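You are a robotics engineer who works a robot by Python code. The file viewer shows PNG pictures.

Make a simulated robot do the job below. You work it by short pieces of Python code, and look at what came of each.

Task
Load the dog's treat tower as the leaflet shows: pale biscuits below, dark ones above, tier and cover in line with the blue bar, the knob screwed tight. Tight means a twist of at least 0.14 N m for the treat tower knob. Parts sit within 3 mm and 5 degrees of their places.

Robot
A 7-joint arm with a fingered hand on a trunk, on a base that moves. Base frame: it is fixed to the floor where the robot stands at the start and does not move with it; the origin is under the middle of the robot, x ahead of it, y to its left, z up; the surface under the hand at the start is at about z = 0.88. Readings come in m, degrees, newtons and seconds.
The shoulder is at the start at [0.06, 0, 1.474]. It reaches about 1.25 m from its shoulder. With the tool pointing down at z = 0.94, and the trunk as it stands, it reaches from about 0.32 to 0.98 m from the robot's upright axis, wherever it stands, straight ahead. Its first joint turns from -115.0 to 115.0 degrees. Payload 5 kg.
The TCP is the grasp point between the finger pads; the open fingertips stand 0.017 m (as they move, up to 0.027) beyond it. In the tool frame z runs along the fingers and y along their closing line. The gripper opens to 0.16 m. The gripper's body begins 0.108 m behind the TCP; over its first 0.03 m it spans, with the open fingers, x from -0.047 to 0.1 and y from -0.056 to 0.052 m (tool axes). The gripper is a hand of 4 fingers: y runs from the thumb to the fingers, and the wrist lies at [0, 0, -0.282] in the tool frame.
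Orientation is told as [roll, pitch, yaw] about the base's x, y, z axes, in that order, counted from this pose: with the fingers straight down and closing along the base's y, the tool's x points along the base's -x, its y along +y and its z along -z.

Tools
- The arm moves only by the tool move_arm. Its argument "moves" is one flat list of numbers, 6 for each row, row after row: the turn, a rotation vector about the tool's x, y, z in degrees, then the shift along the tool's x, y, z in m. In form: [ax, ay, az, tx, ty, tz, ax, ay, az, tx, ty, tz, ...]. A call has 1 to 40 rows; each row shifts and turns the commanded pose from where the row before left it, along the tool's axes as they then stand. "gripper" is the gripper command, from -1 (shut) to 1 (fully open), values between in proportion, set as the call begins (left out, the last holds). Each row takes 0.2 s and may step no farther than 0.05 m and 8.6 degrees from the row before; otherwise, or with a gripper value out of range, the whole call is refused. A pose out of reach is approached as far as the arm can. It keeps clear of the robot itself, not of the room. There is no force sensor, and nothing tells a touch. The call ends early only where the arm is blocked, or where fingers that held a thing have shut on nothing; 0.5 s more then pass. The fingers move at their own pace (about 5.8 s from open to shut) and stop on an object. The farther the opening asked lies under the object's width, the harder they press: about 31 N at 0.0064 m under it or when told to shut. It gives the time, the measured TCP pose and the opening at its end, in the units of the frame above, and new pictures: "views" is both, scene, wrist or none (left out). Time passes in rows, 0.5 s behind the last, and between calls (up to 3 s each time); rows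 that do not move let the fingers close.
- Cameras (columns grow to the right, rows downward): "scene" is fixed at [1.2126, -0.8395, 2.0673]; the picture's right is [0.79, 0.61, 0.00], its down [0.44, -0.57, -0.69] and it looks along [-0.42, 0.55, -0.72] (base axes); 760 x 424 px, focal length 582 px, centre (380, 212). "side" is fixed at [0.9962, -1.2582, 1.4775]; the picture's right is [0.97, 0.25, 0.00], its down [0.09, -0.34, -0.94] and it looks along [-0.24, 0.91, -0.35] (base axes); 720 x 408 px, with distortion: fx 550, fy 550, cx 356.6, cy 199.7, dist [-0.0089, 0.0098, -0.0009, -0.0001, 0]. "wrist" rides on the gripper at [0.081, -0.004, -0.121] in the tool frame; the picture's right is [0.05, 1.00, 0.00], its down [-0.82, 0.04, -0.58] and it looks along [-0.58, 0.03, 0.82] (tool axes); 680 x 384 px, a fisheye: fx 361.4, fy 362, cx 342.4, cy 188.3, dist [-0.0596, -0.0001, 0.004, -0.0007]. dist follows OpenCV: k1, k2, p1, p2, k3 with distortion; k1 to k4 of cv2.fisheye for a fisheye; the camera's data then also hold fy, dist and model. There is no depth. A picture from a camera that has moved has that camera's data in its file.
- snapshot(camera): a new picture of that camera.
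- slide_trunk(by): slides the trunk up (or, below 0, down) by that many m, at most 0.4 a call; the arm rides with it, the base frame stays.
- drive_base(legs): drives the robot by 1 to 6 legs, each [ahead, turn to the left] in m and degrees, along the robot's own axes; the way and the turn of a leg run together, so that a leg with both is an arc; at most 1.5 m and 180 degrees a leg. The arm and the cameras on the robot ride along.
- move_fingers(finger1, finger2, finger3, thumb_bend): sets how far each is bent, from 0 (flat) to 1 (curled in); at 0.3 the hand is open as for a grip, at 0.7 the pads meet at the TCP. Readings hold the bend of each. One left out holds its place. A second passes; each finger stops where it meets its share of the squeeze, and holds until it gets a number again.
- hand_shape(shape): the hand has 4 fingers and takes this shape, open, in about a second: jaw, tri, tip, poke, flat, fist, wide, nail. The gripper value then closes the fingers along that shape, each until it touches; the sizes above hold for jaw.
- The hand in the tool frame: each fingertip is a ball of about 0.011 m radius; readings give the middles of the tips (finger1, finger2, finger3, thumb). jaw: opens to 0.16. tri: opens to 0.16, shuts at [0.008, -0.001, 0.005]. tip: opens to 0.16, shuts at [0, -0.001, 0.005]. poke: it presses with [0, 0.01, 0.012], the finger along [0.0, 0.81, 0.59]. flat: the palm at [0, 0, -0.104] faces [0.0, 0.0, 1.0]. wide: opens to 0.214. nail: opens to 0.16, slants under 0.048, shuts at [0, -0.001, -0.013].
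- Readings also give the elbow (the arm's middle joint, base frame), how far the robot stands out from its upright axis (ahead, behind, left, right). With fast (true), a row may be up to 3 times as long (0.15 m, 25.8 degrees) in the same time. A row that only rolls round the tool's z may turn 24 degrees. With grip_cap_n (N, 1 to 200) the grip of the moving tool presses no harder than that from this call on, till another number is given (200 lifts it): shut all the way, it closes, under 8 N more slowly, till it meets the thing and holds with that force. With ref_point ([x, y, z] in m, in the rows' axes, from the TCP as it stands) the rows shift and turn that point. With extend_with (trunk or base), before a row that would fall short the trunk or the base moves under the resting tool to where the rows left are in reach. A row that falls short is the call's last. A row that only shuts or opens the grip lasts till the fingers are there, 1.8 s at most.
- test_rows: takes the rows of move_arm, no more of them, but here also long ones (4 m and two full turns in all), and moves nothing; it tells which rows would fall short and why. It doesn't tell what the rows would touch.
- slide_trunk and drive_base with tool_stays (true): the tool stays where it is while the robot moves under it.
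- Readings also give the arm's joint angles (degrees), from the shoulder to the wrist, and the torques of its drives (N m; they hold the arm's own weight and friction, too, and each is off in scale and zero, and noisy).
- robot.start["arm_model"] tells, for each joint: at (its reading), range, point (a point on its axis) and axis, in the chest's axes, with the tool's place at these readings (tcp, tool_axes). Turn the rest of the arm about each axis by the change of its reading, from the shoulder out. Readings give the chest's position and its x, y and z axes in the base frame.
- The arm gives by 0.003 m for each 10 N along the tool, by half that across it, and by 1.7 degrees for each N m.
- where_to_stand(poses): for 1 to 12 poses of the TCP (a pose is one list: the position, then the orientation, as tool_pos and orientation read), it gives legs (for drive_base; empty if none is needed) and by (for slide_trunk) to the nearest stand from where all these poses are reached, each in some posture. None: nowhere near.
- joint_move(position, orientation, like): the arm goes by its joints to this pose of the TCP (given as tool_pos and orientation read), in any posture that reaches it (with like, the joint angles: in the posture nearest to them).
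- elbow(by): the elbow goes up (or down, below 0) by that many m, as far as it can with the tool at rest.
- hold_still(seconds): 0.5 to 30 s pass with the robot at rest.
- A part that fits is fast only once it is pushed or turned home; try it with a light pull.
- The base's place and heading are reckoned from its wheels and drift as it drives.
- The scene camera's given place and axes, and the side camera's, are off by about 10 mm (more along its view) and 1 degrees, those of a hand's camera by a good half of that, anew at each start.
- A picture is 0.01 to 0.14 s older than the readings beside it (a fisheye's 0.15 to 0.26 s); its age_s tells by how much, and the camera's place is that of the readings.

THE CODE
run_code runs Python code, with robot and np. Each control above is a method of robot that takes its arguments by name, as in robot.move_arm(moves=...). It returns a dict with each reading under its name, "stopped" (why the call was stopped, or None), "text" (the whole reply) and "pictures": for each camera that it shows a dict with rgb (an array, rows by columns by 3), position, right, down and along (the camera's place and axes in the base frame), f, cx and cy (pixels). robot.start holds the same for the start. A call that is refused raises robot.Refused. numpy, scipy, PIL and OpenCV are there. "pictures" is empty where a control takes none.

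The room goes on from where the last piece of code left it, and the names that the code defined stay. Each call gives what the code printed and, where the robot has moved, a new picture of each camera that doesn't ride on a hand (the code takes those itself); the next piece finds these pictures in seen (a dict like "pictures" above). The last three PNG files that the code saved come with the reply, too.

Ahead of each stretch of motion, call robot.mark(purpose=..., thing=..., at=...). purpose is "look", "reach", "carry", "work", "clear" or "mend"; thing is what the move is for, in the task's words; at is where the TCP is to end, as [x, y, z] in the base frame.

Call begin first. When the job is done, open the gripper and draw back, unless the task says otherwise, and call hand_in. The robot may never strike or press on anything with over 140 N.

Request:
begin()

```text
The code runs in /workdir/runs/start0.
time: 0.0
tool_pos: [0.4514, -0.3892, 1.3122]
orientation: [0.0, -0.1, 0.0]
width: 0.1599
shape: jaw
bend: [0.3, 0.3, 0.3, 0.3]
fingertips: [[0.03, 0.0897, 0.0068], [0.0001, 0.0892, 0.0067], [-0.0296, 0.0901, 0.0069], [0.0002, -0.0917, 0.0043]]
joint angles: [36.3, 22.1, -10.1, 118.6, 5.9, 39.7, -140.1]
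joint torques: [2.68, -22.44, -1.13, -5.92, -0.07, -0.22, -0.09]
elbow: [0.239, -0.1411, 1.924]
trunk travel left (down, up): [-0.829, 0.161]
robot x, y, heading: [-0.0006, -0.0005, 0.0]
stands out: [0.52, 0.31, 0.35, 0.497]
chest position: [0.0007, -0.0007, 1.4736]
chest axes: [[1.0, 0.0, -0.0001], [0.0, 1.0, 0.0001], [0.0001, -0.0001, 1.0]]
at 0 s; pictures: scene, side
```

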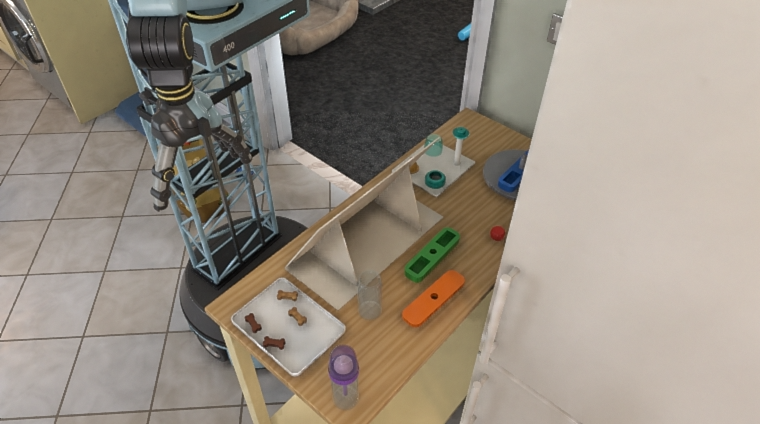

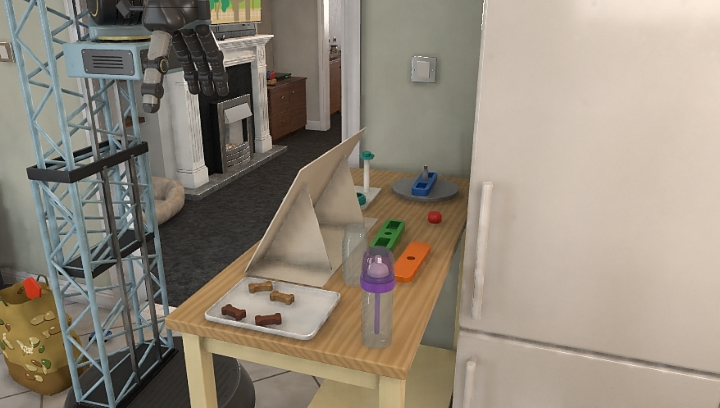

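```python
from PIL import Image
import cv2, json
print({k:(v if k not in('pictures','text') else None) for k,v in robot.start.items()})
P={}
for c in ['scene','side','wrist']:
    r=robot.snapshot(camera=c)
    P[c]=r['pictures'][c]
    print(c,{k:v for k,v in P[c].items() if k!='rgb'})
def up(p,box,s,name):
    im=Image.fromarray(p['rgb']).crop(box)
    im.resize((int(im.width*s),int(im.height*s)),Image.BICUBIC).save(name)
up(P['scene'],(200,90,560,424),3.5,'a.png')
up(P['side'],(160,110,500,380),4,'b.png')
up(P['wrist'],(0,0,680,384),2,'c.png')
```

```text
{'stopped': None, 'text': None, 'time': 0.0, 'tool_pos': [0.4514, -0.3892, 1.3122], 'orientation': [0.0, -0.1, 0.0], 'width': 0.1599, 'shape': 'jaw', 'bend': [0.3, 0.3, 0.3, 0.3], 'fingertips': [[0.03, 0.0897, 0.0068], [0.0001, 0.0892, 0.0067], [-0.0296, 0.0901, 0.0069], [0.0002, -0.0917, 0.0043]], 'joint angles': [36.3, 22.1, -10.1, 118.6, 5.9, 39.7, -140.1], 'joint torques': [2.68, -22.44, -1.13, -5.92, -0.07, -0.22, -0.09], 'elbow': [0.239, -0.1411, 1.924], 'trunk travel left (down, up)': [-0.829, 0.161], 'robot x, y, heading': [-0.0006, -0.0005, 0.0], 'stands out': [0.52, 0.31, 0.35, 0.497], 'chest position': [0.0007, -0.0007, 1.4736], 'chest axes': [[1.0, 0.0, -0.0001], [0.0, 1.0, 0.0001], [0.0001, -0.0001, 1.0]], 'pictures': None, 'arm_model': {'at': [36.25, 22.06, -10.05, 118.65, 5.87, 39.75, -140.08], 'range': [[-112.0, 112.0], [-18.0, 155.0], [-147.0, 147.0], [2.0, 147.0], [-164.0, 164.0], [-115.0, 115.0], [-172.0, 172.0]], 'point': [[0.0599, 0.0001, -0.0999], [0.0599, 0.0001, 0.0001], [0.1053, -0.0332, 0.1389], [0.2384, -0.1402, 0.4468], [0.3235, -0.235, 0.3609], [0.452, -0.3888, 0.12], [0.452, -0.3888, 0.05]], 'axis': [[0.0001, -0.0001, -1.0], [0.5913, 0.8064, 0.0], [0.3028, -0.222, 0.9268], [0.7127, 0.6984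, -0.0656], [0.4101, -0.4907, -0.7688], [0.7672, 0.6415, -0.0002], [-0.0001, -0.0002, -1.0]], 'slides': [False, False, False, False, False, False, False], 'tcp': [0.4519, -0.3888, -0.1618], 'tool_axes': [[-1.0, 0.0004, 0.0001], [0.0004, 1.0, -0.0002], [-0.0001, -0.0002, -1.0]]}}
scene {'position': array([ 1.2126, -0.8395,  2.0673]), 'right': array([0.7933, 0.6089, 0.    ]), 'down': array([ 0.4394, -0.5725, -0.6922]), 'along': array([-0.4215,  0.5491, -0.7217]), 'f': 582.5, 'cx': 380.0, 'cy': 212.0, 'age_s': 0.046}
side {'position': array([ 0.9962, -1.2582,  1.4775]), 'right': array([0.9679, 0.2512, 0.    ]), 'down': array([ 0.0874, -0.3366, -0.9376]), 'along': array([-0.2355,  0.9075, -0.3478]), 'f': 550.0, 'cx': 356.6, 'cy': 199.7, 'fy': 550.0, 'dist': array([-0.0089,  0.0098, -0.0009, -0.0001,  0.    ]), 'model': 'radial', 'age_s': 0.081}
wrist {'position': array([ 0.37  , -0.3933,  1.4331]), 'right': array([-5.060e-02,  9.987e-01, -8.000e-04]), 'down': array([0.8162, 0.0418, 0.5761]), 'along': array([ 0.5755,  0.0284, -0.8173]), 'f': 361.4, 'cx': 342.4, 'cy': 188.3, 'fy': 362.0, 'dist': array([-0.0596, -0.0001,  0.004 , -0.0007]), 'model': 'fisheye', 'age_s': 0.249}
at 0 s; pictures: a.png, b.png, c.png
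```

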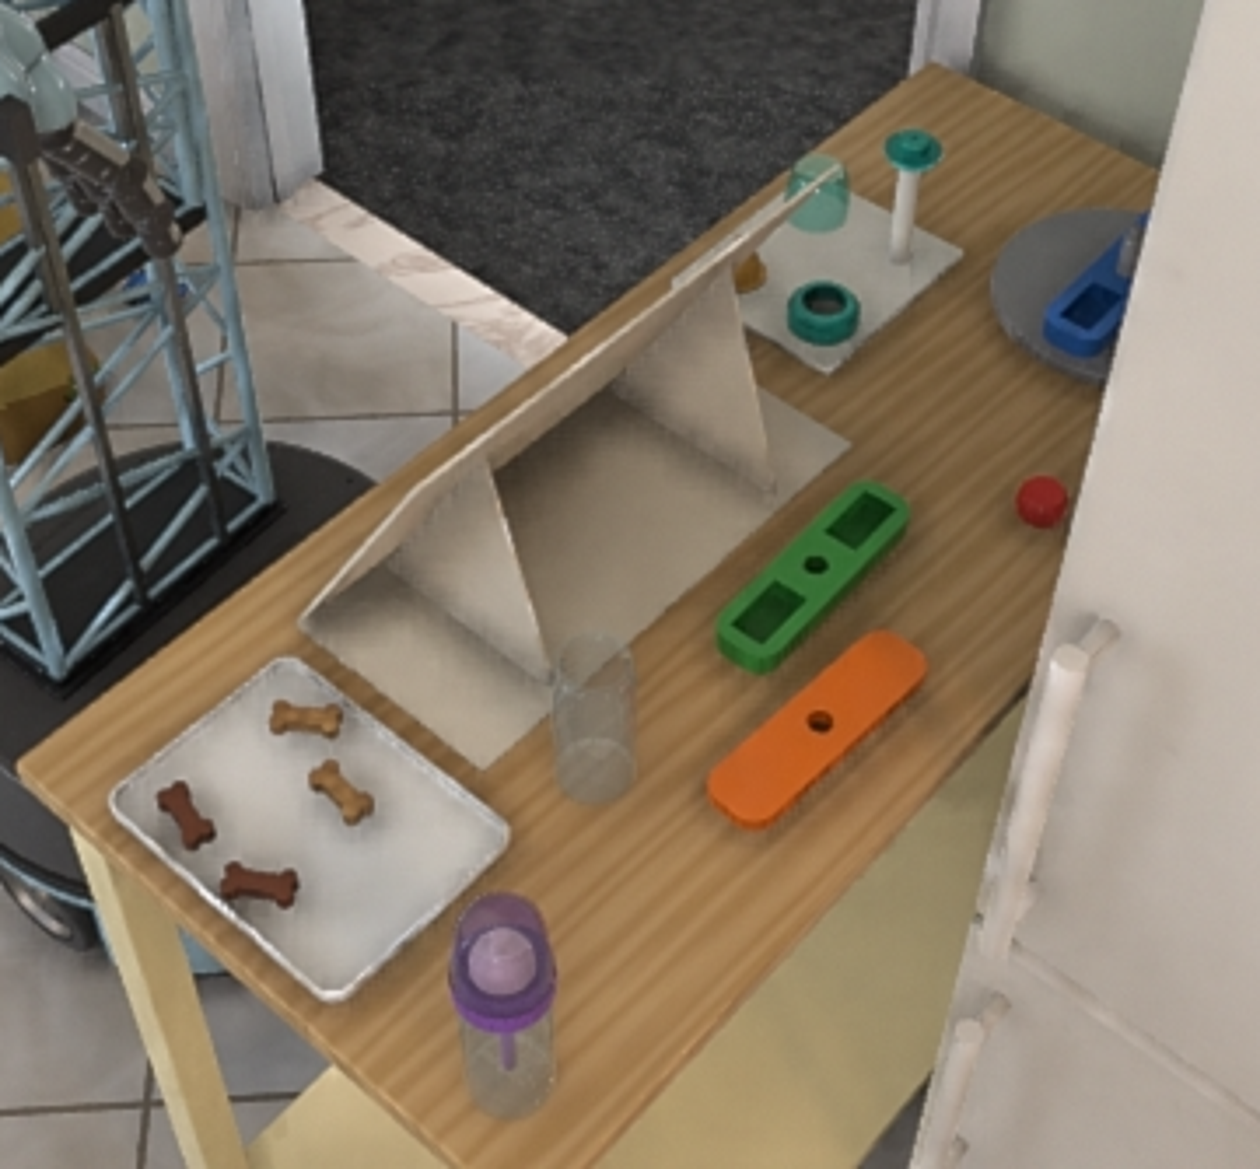

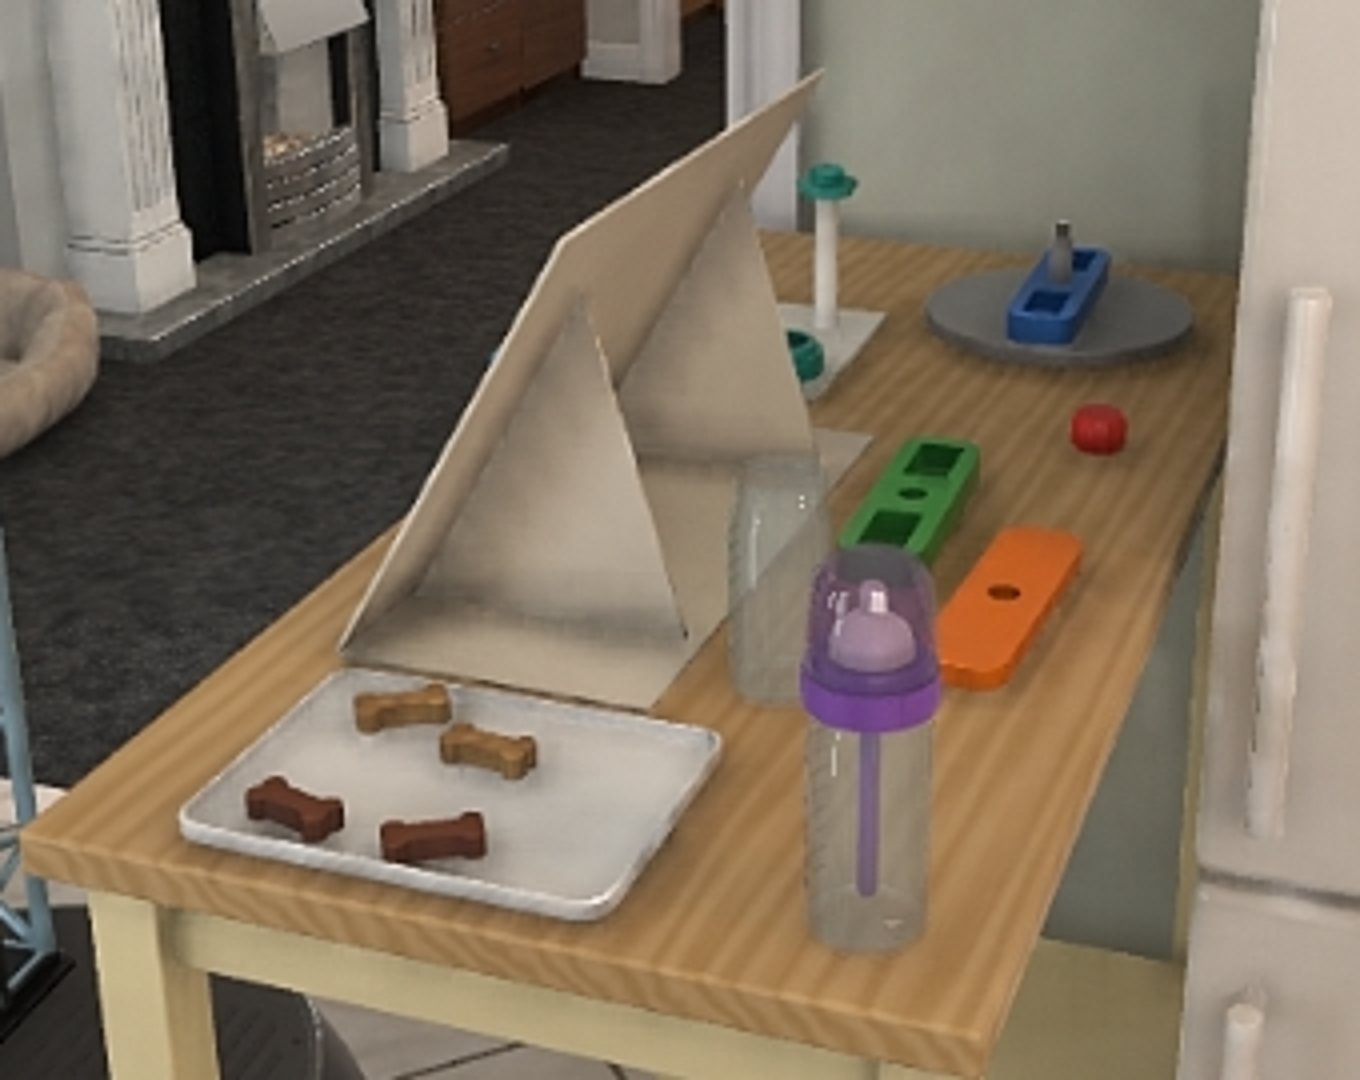

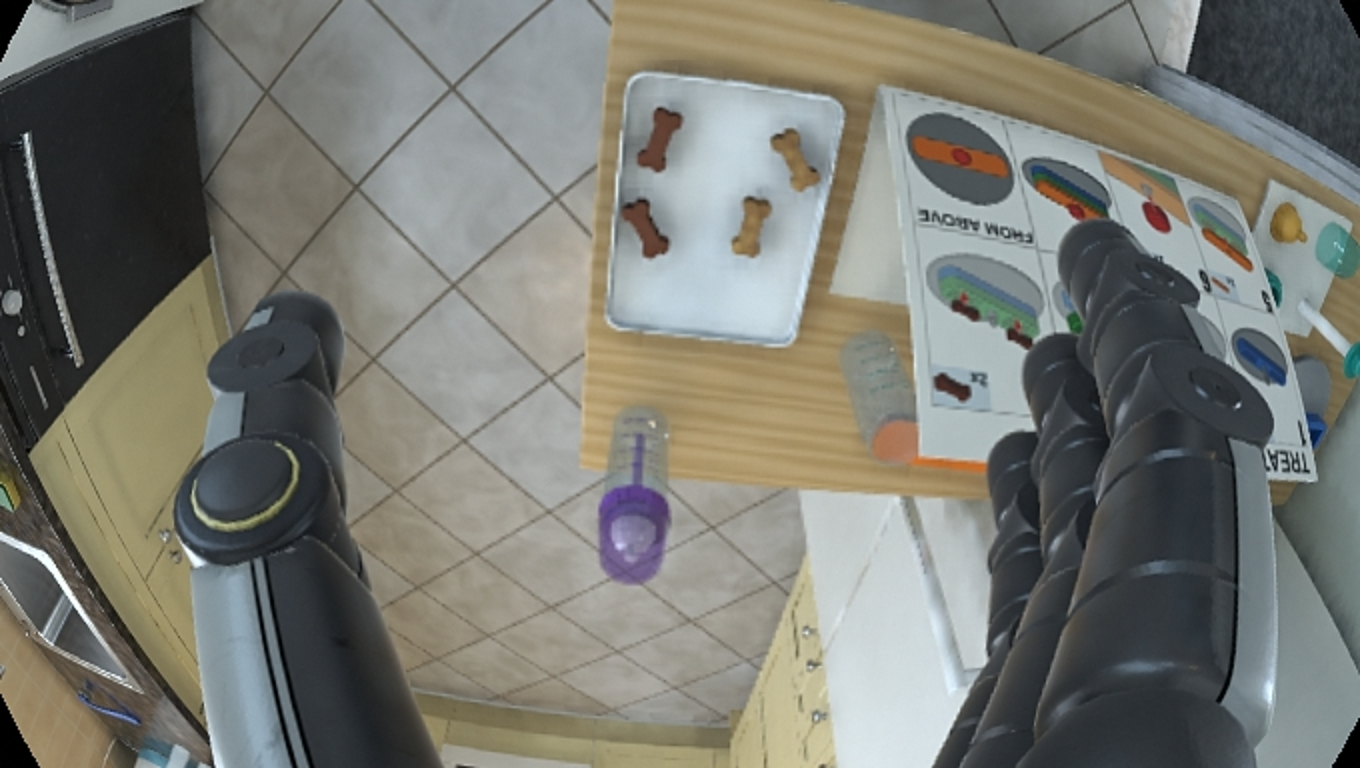

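```python
from scipy.spatial.transform import Rotation as Rot
def Kof(p): return np.array([[p['f'],0,p['cx']],[0,p.get('fy',p['f']),p['cy']],[0,0,1.]])
def Rc(p): return np.stack([p['right'],p['down'],p['along']],1)
def ray(p,uv):
    pt=np.array(uv,float).reshape(-1,1,2)
    m=p.get('model')
    if m=='fisheye': n=cv2.fisheye.undistortPoints(pt,Kof(p),np.array(p['dist'],float))
    elif m=='radial': n=cv2.undistortPoints(pt,Kof(p),np.array(p['dist'],float))
    else: n=cv2.undistortPoints(pt,Kof(p),None)
    n=n.reshape(-1,2)
    d=np.c_[n,np.ones(len(n))]@Rc(p).T
    d/=np.linalg.norm(d,axis=1)[:,None]
    return d[0] if np.ndim(uv)==1 else d
def proj(p,X):
    X=np.array(X,float); one=X.ndim==1
    c=(X.reshape(-1,3)-p['position'])@Rc(p)
    m=p.get('model')
    if m=='fisheye':
        r=np.hypot(c[:,0],c[:,1]); th=np.arctan2(r,c[:,2]); k=p['dist']
        td=th*(1+k[0]*th**2+k[1]*th**4+k[2]*th**6+k[3]*th**8)
        s=td/np.maximum(r,1e-12)
        uv=np.c_[p['f']*c[:,0]*s+p['cx'],p['fy']*c[:,1]*s+p['cy']]
    else:
        uv,_=cv2.projectPoints(c.reshape(-1,1,3),np.zeros(3),np.zeros(3),Kof(p),np.array(p['dist'],float) if m else None)
        uv=uv.reshape(-1,2)
    return uv[0] if one else uv
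def onz(p,uv,z):
    d=ray(p,uv); o=np.array(p['position'])
    if d.ndim==1: return o+d*(z-o[2])/d[2]
    return o+d*((z-o[2])/d[:,2])[:,None]
def tri(obs):
    A=np.zeros((3,3));b=np.zeros(3)
    for p,uv in obs:
        d=ray(p,uv);M=np.eye(3)-np.outer(d,d);A+=M;b+=M@p['position']
    X=np.linalg.solve(A,b)
    return X,[np.round(proj(p,X)-uv,1) for p,uv in obs]
np.set_printoptions(precision=4,suppress=True,linewidth=150)
sc=lambda x,y:(P['scene'],(200+x/3.5-.5,90+y/3.5-.5))
sd=lambda x,y:(P['side'],(160+x/4-.5,110+y/4-.5))
wr=lambda x,y:(P['wrist'],(x/2-.5,y/2-.5))
pts={'pale1':[sc(305,717),sd(402,703),wr(795,160)],
'pale2':[sc(341,790),sd(488,745),wr(751,227)],
'dark1':[sc(187,813),sd(294,802),wr(660,140)],
'dark2':[sc(260,881),sd(433,831),wr(646,228)],
'green':[sc(816,565),sd(912,493)],
'orange':[sc(820,720),sd(1004,592)],
'knob':[sc(1042,495),sd(1099,415)],
'tblcorner':[sc(18,766),sd(22,832)],
'tblcorner2':[sd(985,1040),wr(581,466)],
'leafTR':[sc(412,490),sd(560,242),wr(918,458)],
'leafTL':[sc(840,166),sd(822,68),wr(1316,481)],
'leafBR':[sc(300,624),sd(340,650),wr(881,86)],
'leafBackR':[sc(484,770),sd(652,708),wr(830,293)],
'leafBackL':[sc(852,443),sd(873,436)],
'venttop':[sc(913,140),sd(828,170)],
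'bottletop':[sc(500,915),sd(875,555),wr(632,560)],
'glasstop':[sc(594,660),sd(778,465),wr(897,442)],
'bluepocket':[sc(1088,305),sd(1046,301)],
}
for k,v in pts.items(): print(k,*tri(v))
im=Image.fromarray(P['wrist']['rgb']).crop((420,20,680,260)).rotate(180)
im.resize((1300,1200),Image.BICUBIC).save('a.png')
```

```text
pale1 [ 0.5312 -0.3078  0.903 ] [array([4.4, 0.6]), array([-2.5, -2. ]), array([-3.9, -2.5])]
pale2 [ 0.5914 -0.3363  0.9018] [array([4.4, 0.6]), array([-2.7, -1.9]), array([-3.6, -2.1])]
dark1 [ 0.5217 -0.412   0.9016] [array([4.5, 0.4]), array([-1.9, -1.7]), array([-4.2, -2.6])]
dark2 [ 0.5972 -0.4197  0.9016] [array([4.4, 0.4]), array([-2.6, -1.5]), array([-3.6, -1.9])]
green [0.7406 0.0088 0.9128] [array([2.6, 2.3]), array([-3.2, -1.5])]
orange [ 0.8178 -0.0999  0.9043] [array([2.8, 2.7]), array([-3.6, -1.7])]
knob [0.8395 0.1683 0.915 ] [array([2.8, 2.5]), array([-3.2, -1.5])]
tblcorner [ 0.3953 -0.4579  0.8921] [array([2.5, 1.6]), array([-3.5, -1.5])]
tblcorner2 [ 0.8813 -0.4781  0.8753] [array([ 0.1, -0.1]), array([-0.1, -0.1])]
leafTR [ 0.6117 -0.2603  1.1518] [array([4.1, 0.5]), array([-3.1, -2.1]), array([-4. , -2.3])]
leafTL [0.6462 0.1515 1.1523] [array([2.7, 1.3]), array([-2.7, -1.5]), array([-0.9, -0.4])]
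leafBR [ 0.4654 -0.2459  0.8944] [array([4.2, 0.5]), array([-2.3, -2. ]), array([-4.1, -2.6])]
leafBackR [ 0.6533 -0.2604  0.8913] [array([4.4, 0.8]), array([-3.4, -1.9]), array([-3.1, -1.5])]
leafBackL [0.6848 0.1457 0.8922] [array([2.6, 2.2]), array([-3. , -1.4])]
venttop [0.6013 0.3468 1.0275] [array([3. , 2.5]), array([-3.1, -1.6])]
bottletop [ 0.8063 -0.4156  1.0676] [array([4.4, 1.2]), array([-5.5,  0. ]), array([-1.2,  1.4])]
glasstop [ 0.7132 -0.2159  1.0195] [array([3.4, 0.2]), array([-3.1, -0.8]), array([-2.4, -0.4])]
bluepocket [0.7724 0.3603 0.9305] [array([3.1, 2.7]), array([-3.4, -1.6])]
at 0 s; pictures: a.png
```

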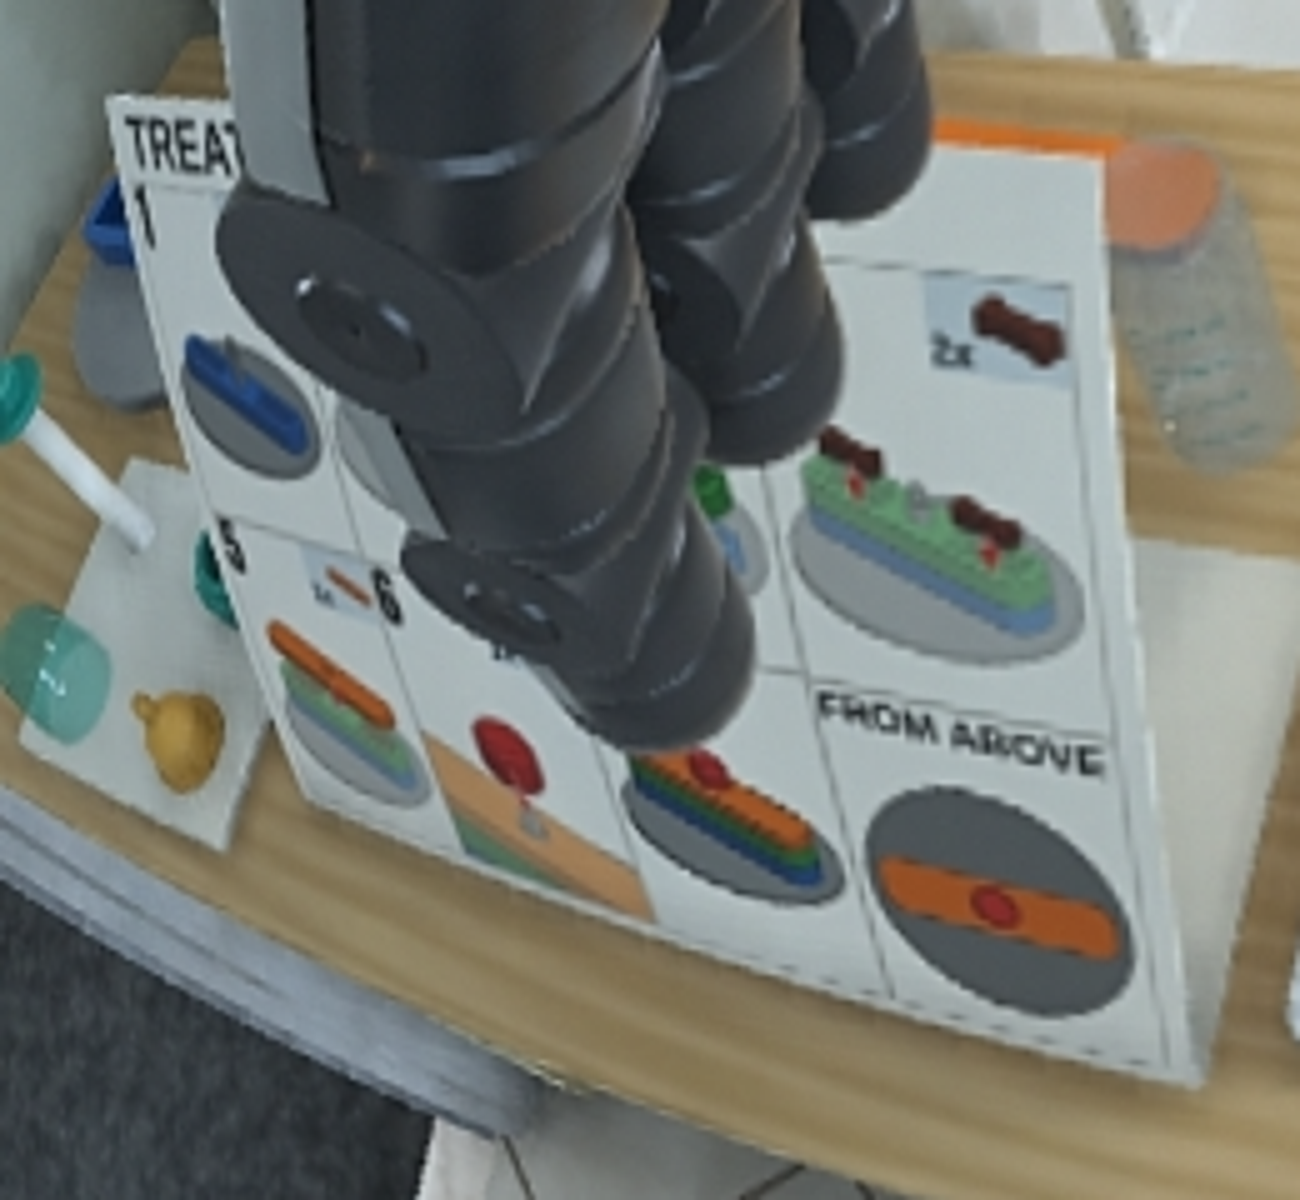

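```python
def avg(cam,n=6):
    ps=[robot.snapshot(camera=cam)['pictures'][cam] for _ in range(n)]
    p=dict(ps[-1]); p['rgb']=np.mean([q['rgb'].astype(float) for q in ps],0).round().astype(np.uint8)
    return p
for c in P: P[c]=avg(c)
up(P['scene'],(100,0,300,220),5,'a.png')
up(P['side'],(110,0,260,130),7,'b.png')
up(P['side'],(350,140,480,290),8,'c.png')
r=robot.snapshot(camera='wrist'); print(r['text'])
```

```text
taken
at 0 s; pictures: a.png, b.png, c.png
```

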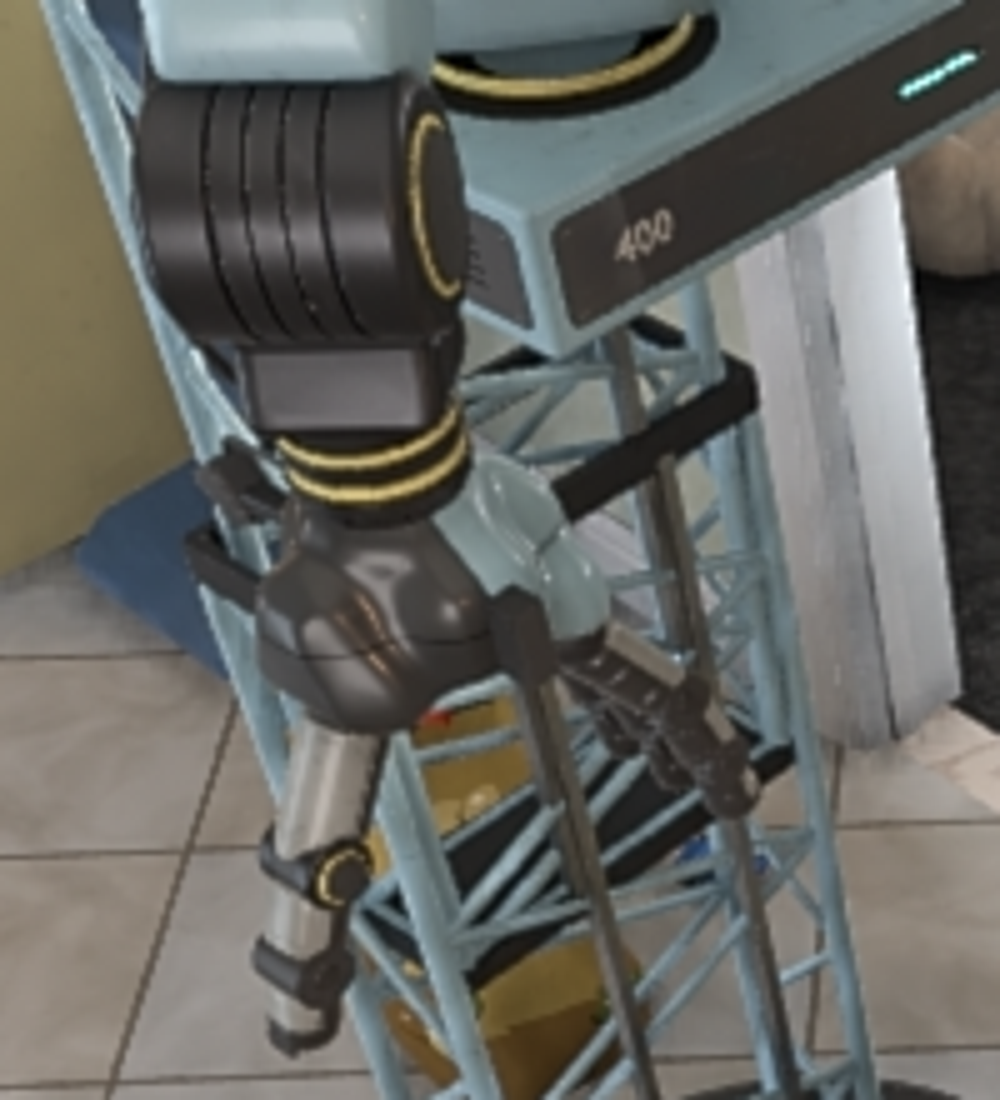

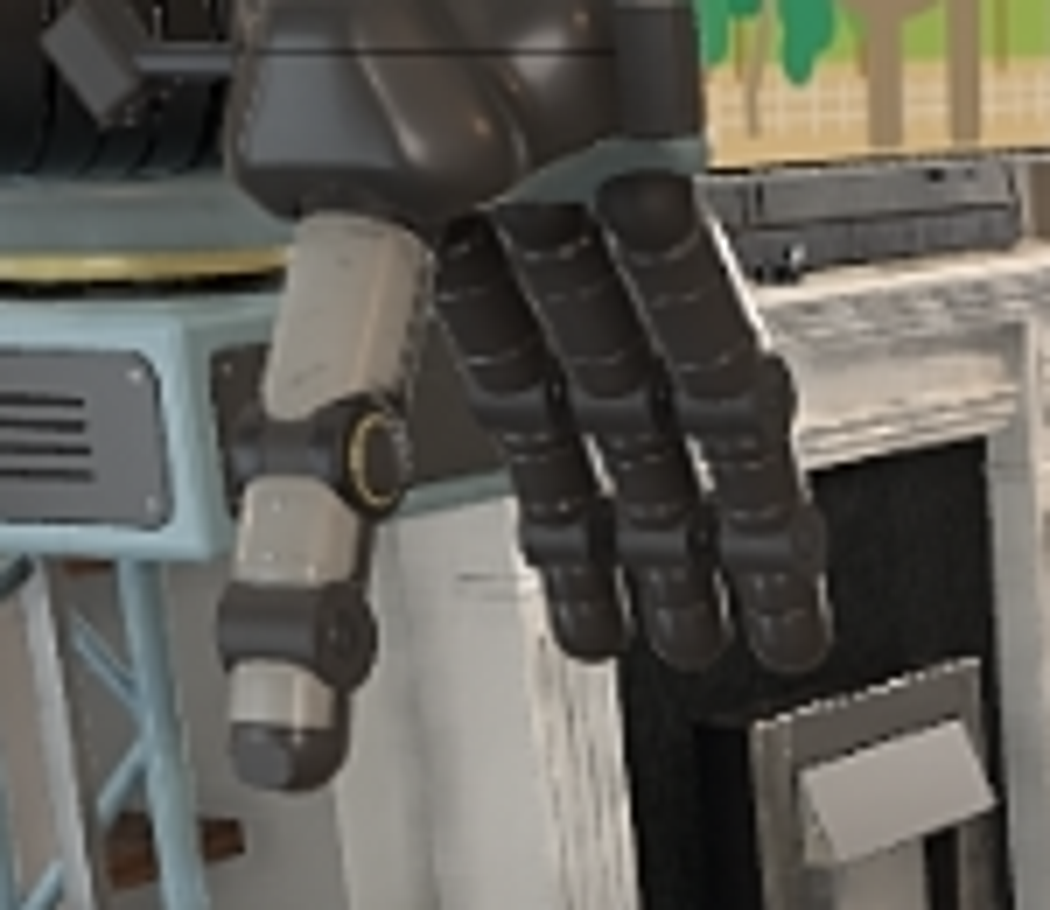

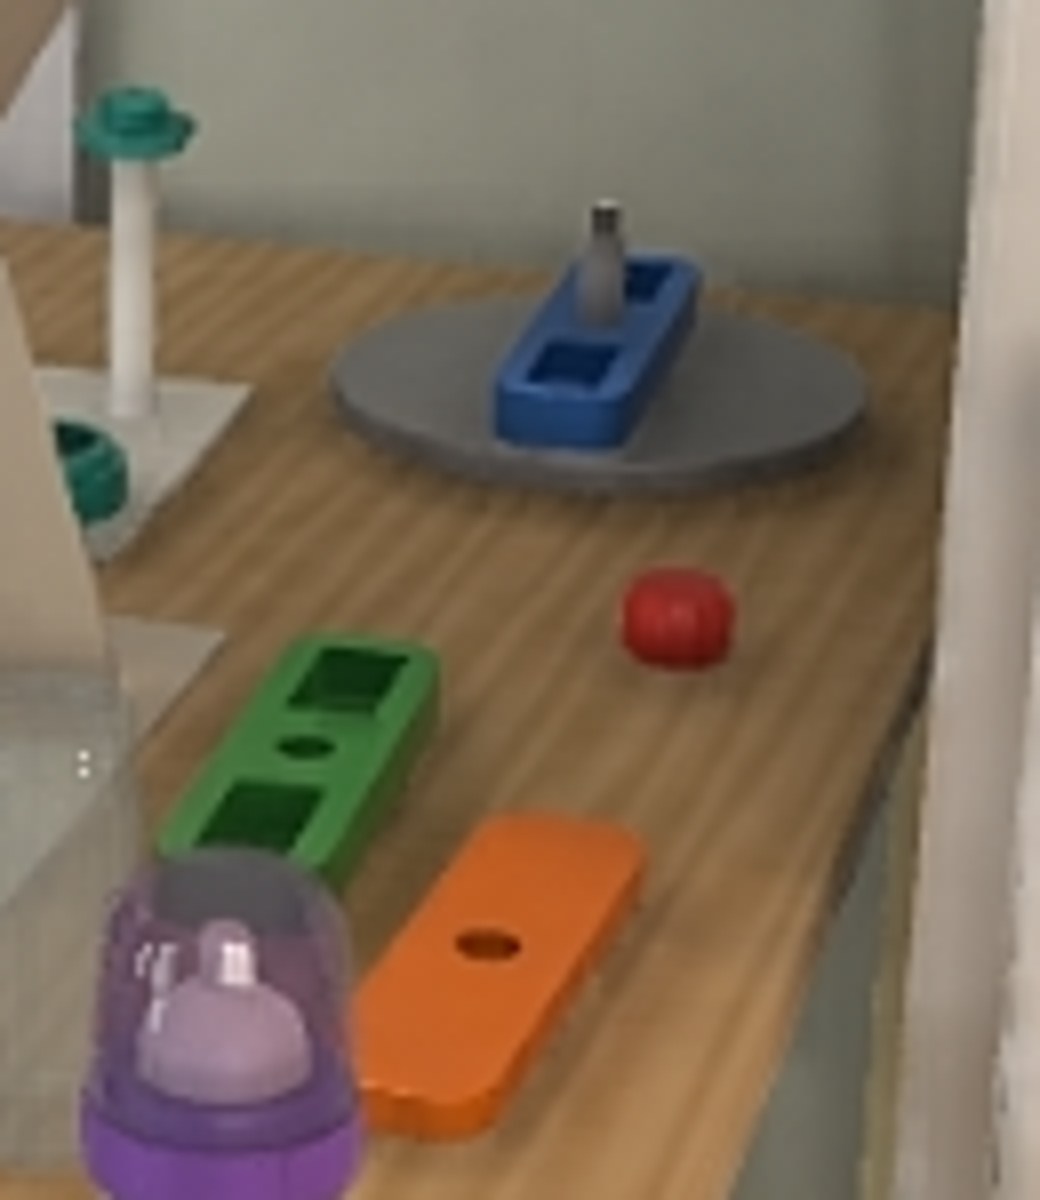

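```python
from scipy.optimize import least_squares
R0=np.diag([-1.,1,-1])
def Rof(o): return Rot.from_euler('xyz',o,degrees=True).as_matrix()@R0
def Oof(R): return Rot.from_matrix(R@R0.T).as_euler('xyz',degrees=True)
S=robot.start
Rt=Rof(S['orientation']); pt=np.array(S['tool_pos'])
tips=np.array(S['fingertips'])@Rt.T+pt
print((proj(P['wrist'],tips)+.5)*2)
print((proj(P['side'],tips)+.5-[110,0])*7)
print((proj(P['scene'],tips)+.5-[100,0])*5)
print('cam in tool',Rt.T@(P['wrist']['position']-pt),'\n',Rt.T@Rc(P['wrist']))
def adj(p,x):
    q=dict(p); R=Rc(p); U,_,V=np.linalg.svd(R); R=U@V
    R2=R@Rot.from_rotvec(x[3:]).as_matrix()
    q['position']=np.array(p['position'])+R@x[:3]
    q['right'],q['down'],q['along']=R2.T
    return q
sc=lambda x,y:('scene',(200+x/3.5-.5,90+y/3.5-.5))
sd=lambda x,y:('side',(160+x/4-.5,110+y/4-.5))
wr=lambda x,y:('wrist',(x/2-.5,y/2-.5))
pts={'pale1':[sc(305,717),sd(402,703),wr(795,160)],
'pale2':[sc(341,790),sd(488,745),wr(751,227)],
'dark1':[sc(187,813),sd(294,802),wr(660,140)],
'dark2':[sc(260,881),sd(433,831),wr(646,228)],
'green':[sc(816,565),sd(912,493)],
'orange':[sc(820,720),sd(1004,592)],
'knob':[sc(1042,495),sd(1099,415)],
'tblcorner':[sc(18,766),sd(22,832)],
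'tblcorner2':[sd(985,1040),wr(581,466)],
'leafTR':[sc(412,490),sd(560,242),wr(918,458)],
'leafTL':[sc(840,166),sd(822,68),wr(1316,481)],
'leafBR':[sc(300,624),sd(340,650),wr(881,86)],
'leafBackR':[sc(484,770),sd(652,708),wr(830,293)],
'leafBackL':[sc(852,443),sd(873,436)],
'venttop':[sc(913,140),sd(828,170)],
'glasstop':[sc(594,660),sd(778,465),wr(897,442)],
'bluepocket':[sc(1088,305),sd(1046,301)],
'cloth':[sc(964,253),sd(886,312)],
}
names=list(pts); X0=np.array([tri([(P[c],uv) for c,uv in pts[k]])[0] for k in names])
known=[('side',3,(110+290/7-.5,738/7-.5)),('side',0,(110+590/7-.5,615/7-.5)),('side',1,(110+680/7-.5,622/7-.5)),('side',2,(110+782/7-.5,623/7-.5)),('scene',3,(100+303/5-.5,1020/5-.5)),('scene',2,(100+727/5-.5,787/5-.5))]
cams=['scene','side','wrist']
def res(x):
    C={c:adj(P[c],x[6*i:6*i+6]) for i,c in enumerate(cams)}
    X=x[19:].reshape(-1,3); r=[]
    for k,Xk in zip(names,X):
        for c,uv in pts[k]: r+=list((proj(C[c],Xk)-uv)/0.6)
        if k in('tblcorner','tblcorner2','leafBackR','leafBackL','cloth'): r.append((Xk[2]-x[18])/0.0015)
    for c,i,uv in known: r+=list((proj(C[c],tips[i])-uv)/1.0)
    for i,s in enumerate([1,1,.55]):
        r+=list(x[6*i:6*i+3]/(s*np.array([.007,.007,.012])))+list(x[6*i+3:6*i+6]/(s*.012))
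    r.append((x[18]-.88)/.005)
    return np.array(r)
sol=least_squares(res,np.r_[np.zeros(18),.88,X0.ravel()])
print(sol.cost,sol.x[:18].reshape(3,6),sol.x[18])
C={c:adj(P[c],sol.x[6*i:6*i+6]) for i,c in enumerate(cams)}
CX={c:sol.x[6*i:6*i+6] for i,c in enumerate(cams)}
for k,X in zip(names,sol.x[19:].reshape(-1,3)): print(k,X)
zt=sol.x[18]
print('far corner',onz(C['scene'],sc(935,63)[1],zt),onz(C['side'],(350+950/8,140+312/8),zt))
print('fridge handle top',tri([(C['scene'],sc(1070,658)[1]),(C['side'],sd(1310,292)[1])]))
print('fridge seam',tri([(C['scene'],sc(975,918)[1]),(C['side'],sd(1197,876)[1])]))
print('switch',tri([(C['scene'],(554,13)),(C['side'],(411,56))]))
print((proj(C['wrist'],tips)+.5)*2)
```

```text
[[1097.6747  252.1979]
 [1059.4211  363.9849]
 [1024.9692  457.9647]
 [ 290.3703  336.4393]]
[[589.9782 636.9024]
 [686.5821 641.0328]
 [786.4532 645.4864]
 [298.0107 753.376 ]]
[[ 664.8264  743.1481]
 [ 715.058   772.8364]
 [ 768.76    801.7153]
 [ 348.7004 1023.7062]]
cam in tool [ 0.0812 -0.0041 -0.121 ] 
 [[ 0.0506 -0.8172 -0.5741]
 [ 0.9987  0.0418  0.0284]
 [ 0.0007 -0.5747  0.8183]]
14.11016051406898 [[ 0.0031 -0.003   0.0015 -0.0074  0.0102  0.0048]
 [-0.0028 -0.001   0.0078 -0.004   0.0016 -0.0003]
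 [-0.0009 -0.0044  0.001  -0.0039 -0.0044 -0.0055]] 0.8793496330747728
pale1 [ 0.5355 -0.3045  0.8943]
pale2 [ 0.5959 -0.3337  0.8941]
dark1 [ 0.5258 -0.4098  0.8952]
dark2 [ 0.6015 -0.4179  0.8955]
green [0.7455 0.0234 0.8982]
orange [ 0.823  -0.0874  0.8909]
knob [0.846  0.1851 0.8993]
tblcorner [ 0.3963 -0.4472  0.8797]
tblcorner2 [ 0.8796 -0.4818  0.8775]
leafTR [ 0.6166 -0.2552  1.1437]
leafTL [0.651  0.1663 1.1394]
leafBR [ 0.4691 -0.2413  0.884 ]
leafBackR [ 0.6584 -0.2564  0.8811]
leafBackL [0.6908 0.1597 0.8787]
venttop [0.6051 0.3691 1.0103]
glasstop [ 0.7182 -0.2116  1.0107]
bluepocket [0.7787 0.3816 0.9128]
cloth [0.6461 0.4114 0.8798]
far corner [0.4837 0.6326 0.8793] [0.9173 0.5789 0.8793]
fridge handle top (array([ 0.9835, -0.0874,  1.0918]), [array([0., 0.]), array([-0.1, -0. ])])
fridge seam (array([ 0.9469, -0.0355,  0.6803]), [array([-0.3, -0.3]), array([0.4, 0.2])])
switch (array([0.6907, 0.6693, 1.2736]), [array([-0.6, -0.5]), array([0.6, 0.3])])
[[1107.7682  271.2509]
 [1067.252   382.0443]
 [1031.0434  474.315 ]
 [ 293.9528  350.6792]]
at 0 s; pictures: none, as the robot has not moved
```

```python
def ortho(p,c,half,z,res=0.0002,ang=0):
    # picture: up = +x(base), right = -y (rotated by ang)
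    hx,hy=(half,half) if np.isscalar(half) else half
    a=np.arange(hx,-hx,-res); b=np.arange(hy,-hy,-res)
    A,B=np.meshgrid(a,b,indexing='ij'); ca,sa=np.cos(np.radians(ang)),np.sin(np.radians(ang))
    X=np.stack([c[0]+ca*A-sa*B,c[1]+sa*A+ca*B,np.full_like(A,z)],-1)
    uv=proj(p,X.reshape(-1,3)).reshape(*A.shape,2).astype(np.float32)
    return cv2.remap(p['rgb'],uv[...,0],uv[...,1],cv2.INTER_CUBIC),X
W={'start':(P['wrist'],S)}
robot.mark(purpose='reach',thing='pale biscuit',at=[0.5355,-0.3045,0.9])
r=robot.hand_shape(shape='tip'); print(r['text']); last=r
w=avg('wrist'); W['tip']=(w,r)
Image.fromarray(w['rgb']).rotate(180).resize((1700,960),Image.BICUBIC).save('a.png')
s1=avg('scene'); s2=avg('side')
a=Image.fromarray(s1['rgb']).crop((110,60,290,220)).resize((900,800),Image.BICUBIC); b=Image.fromarray(s2['rgb']).crop((110,0,260,133)).resize((900,800),Image.BICUBIC)
Image.fromarray(np.hstack([a,b])).save('b.png')
o1,_=ortho(C['wrist'],(0.565,-0.35),0.11,0.895,0.0003); o2,_=ortho(C['scene'],(0.565,-0.35),0.11,0.895,0.0003)
Image.fromarray(np.hstack([o1,o2])).save('c.png')
```

```text
time: 0.9
tool_pos: [0.4514, -0.3892, 1.3122]
orientation: [0.0, -0.1, 0.0]
width: 0.1599
shape: tip
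bend: [0.06, 0.3, 0.06, 0.25]
fingertips: [[0.0297, 0.1175, -0.0089], [0.0001, 0.0892, 0.0067], [-0.03, 0.1183, -0.0085], [-0.0004, -0.0931, 0.0041]]
joint angles: [36.3, 22.1, -10.0, 118.6, 5.9, 39.8, -140.1]
joint torques: [2.61, -22.77, -1.51, -6.06, -0.12, -0.23, -0.1]
elbow: [0.239, -0.1411, 1.924]
trunk travel left (down, up): [-0.829, 0.161]
robot x, y, heading: [-0.0006, -0.0005, 0.0]
stands out: [0.52, 0.31, 0.35, 0.498]
chest position: [0.0007, -0.0007, 1.4736]
chest axes: [[1.0, 0.0, -0.0001], [0.0, 1.0, 0.0001], [0.0001, -0.0001, 1.0]]
at 1 s; pictures: scene, side, a.png, b.png, c.png
```

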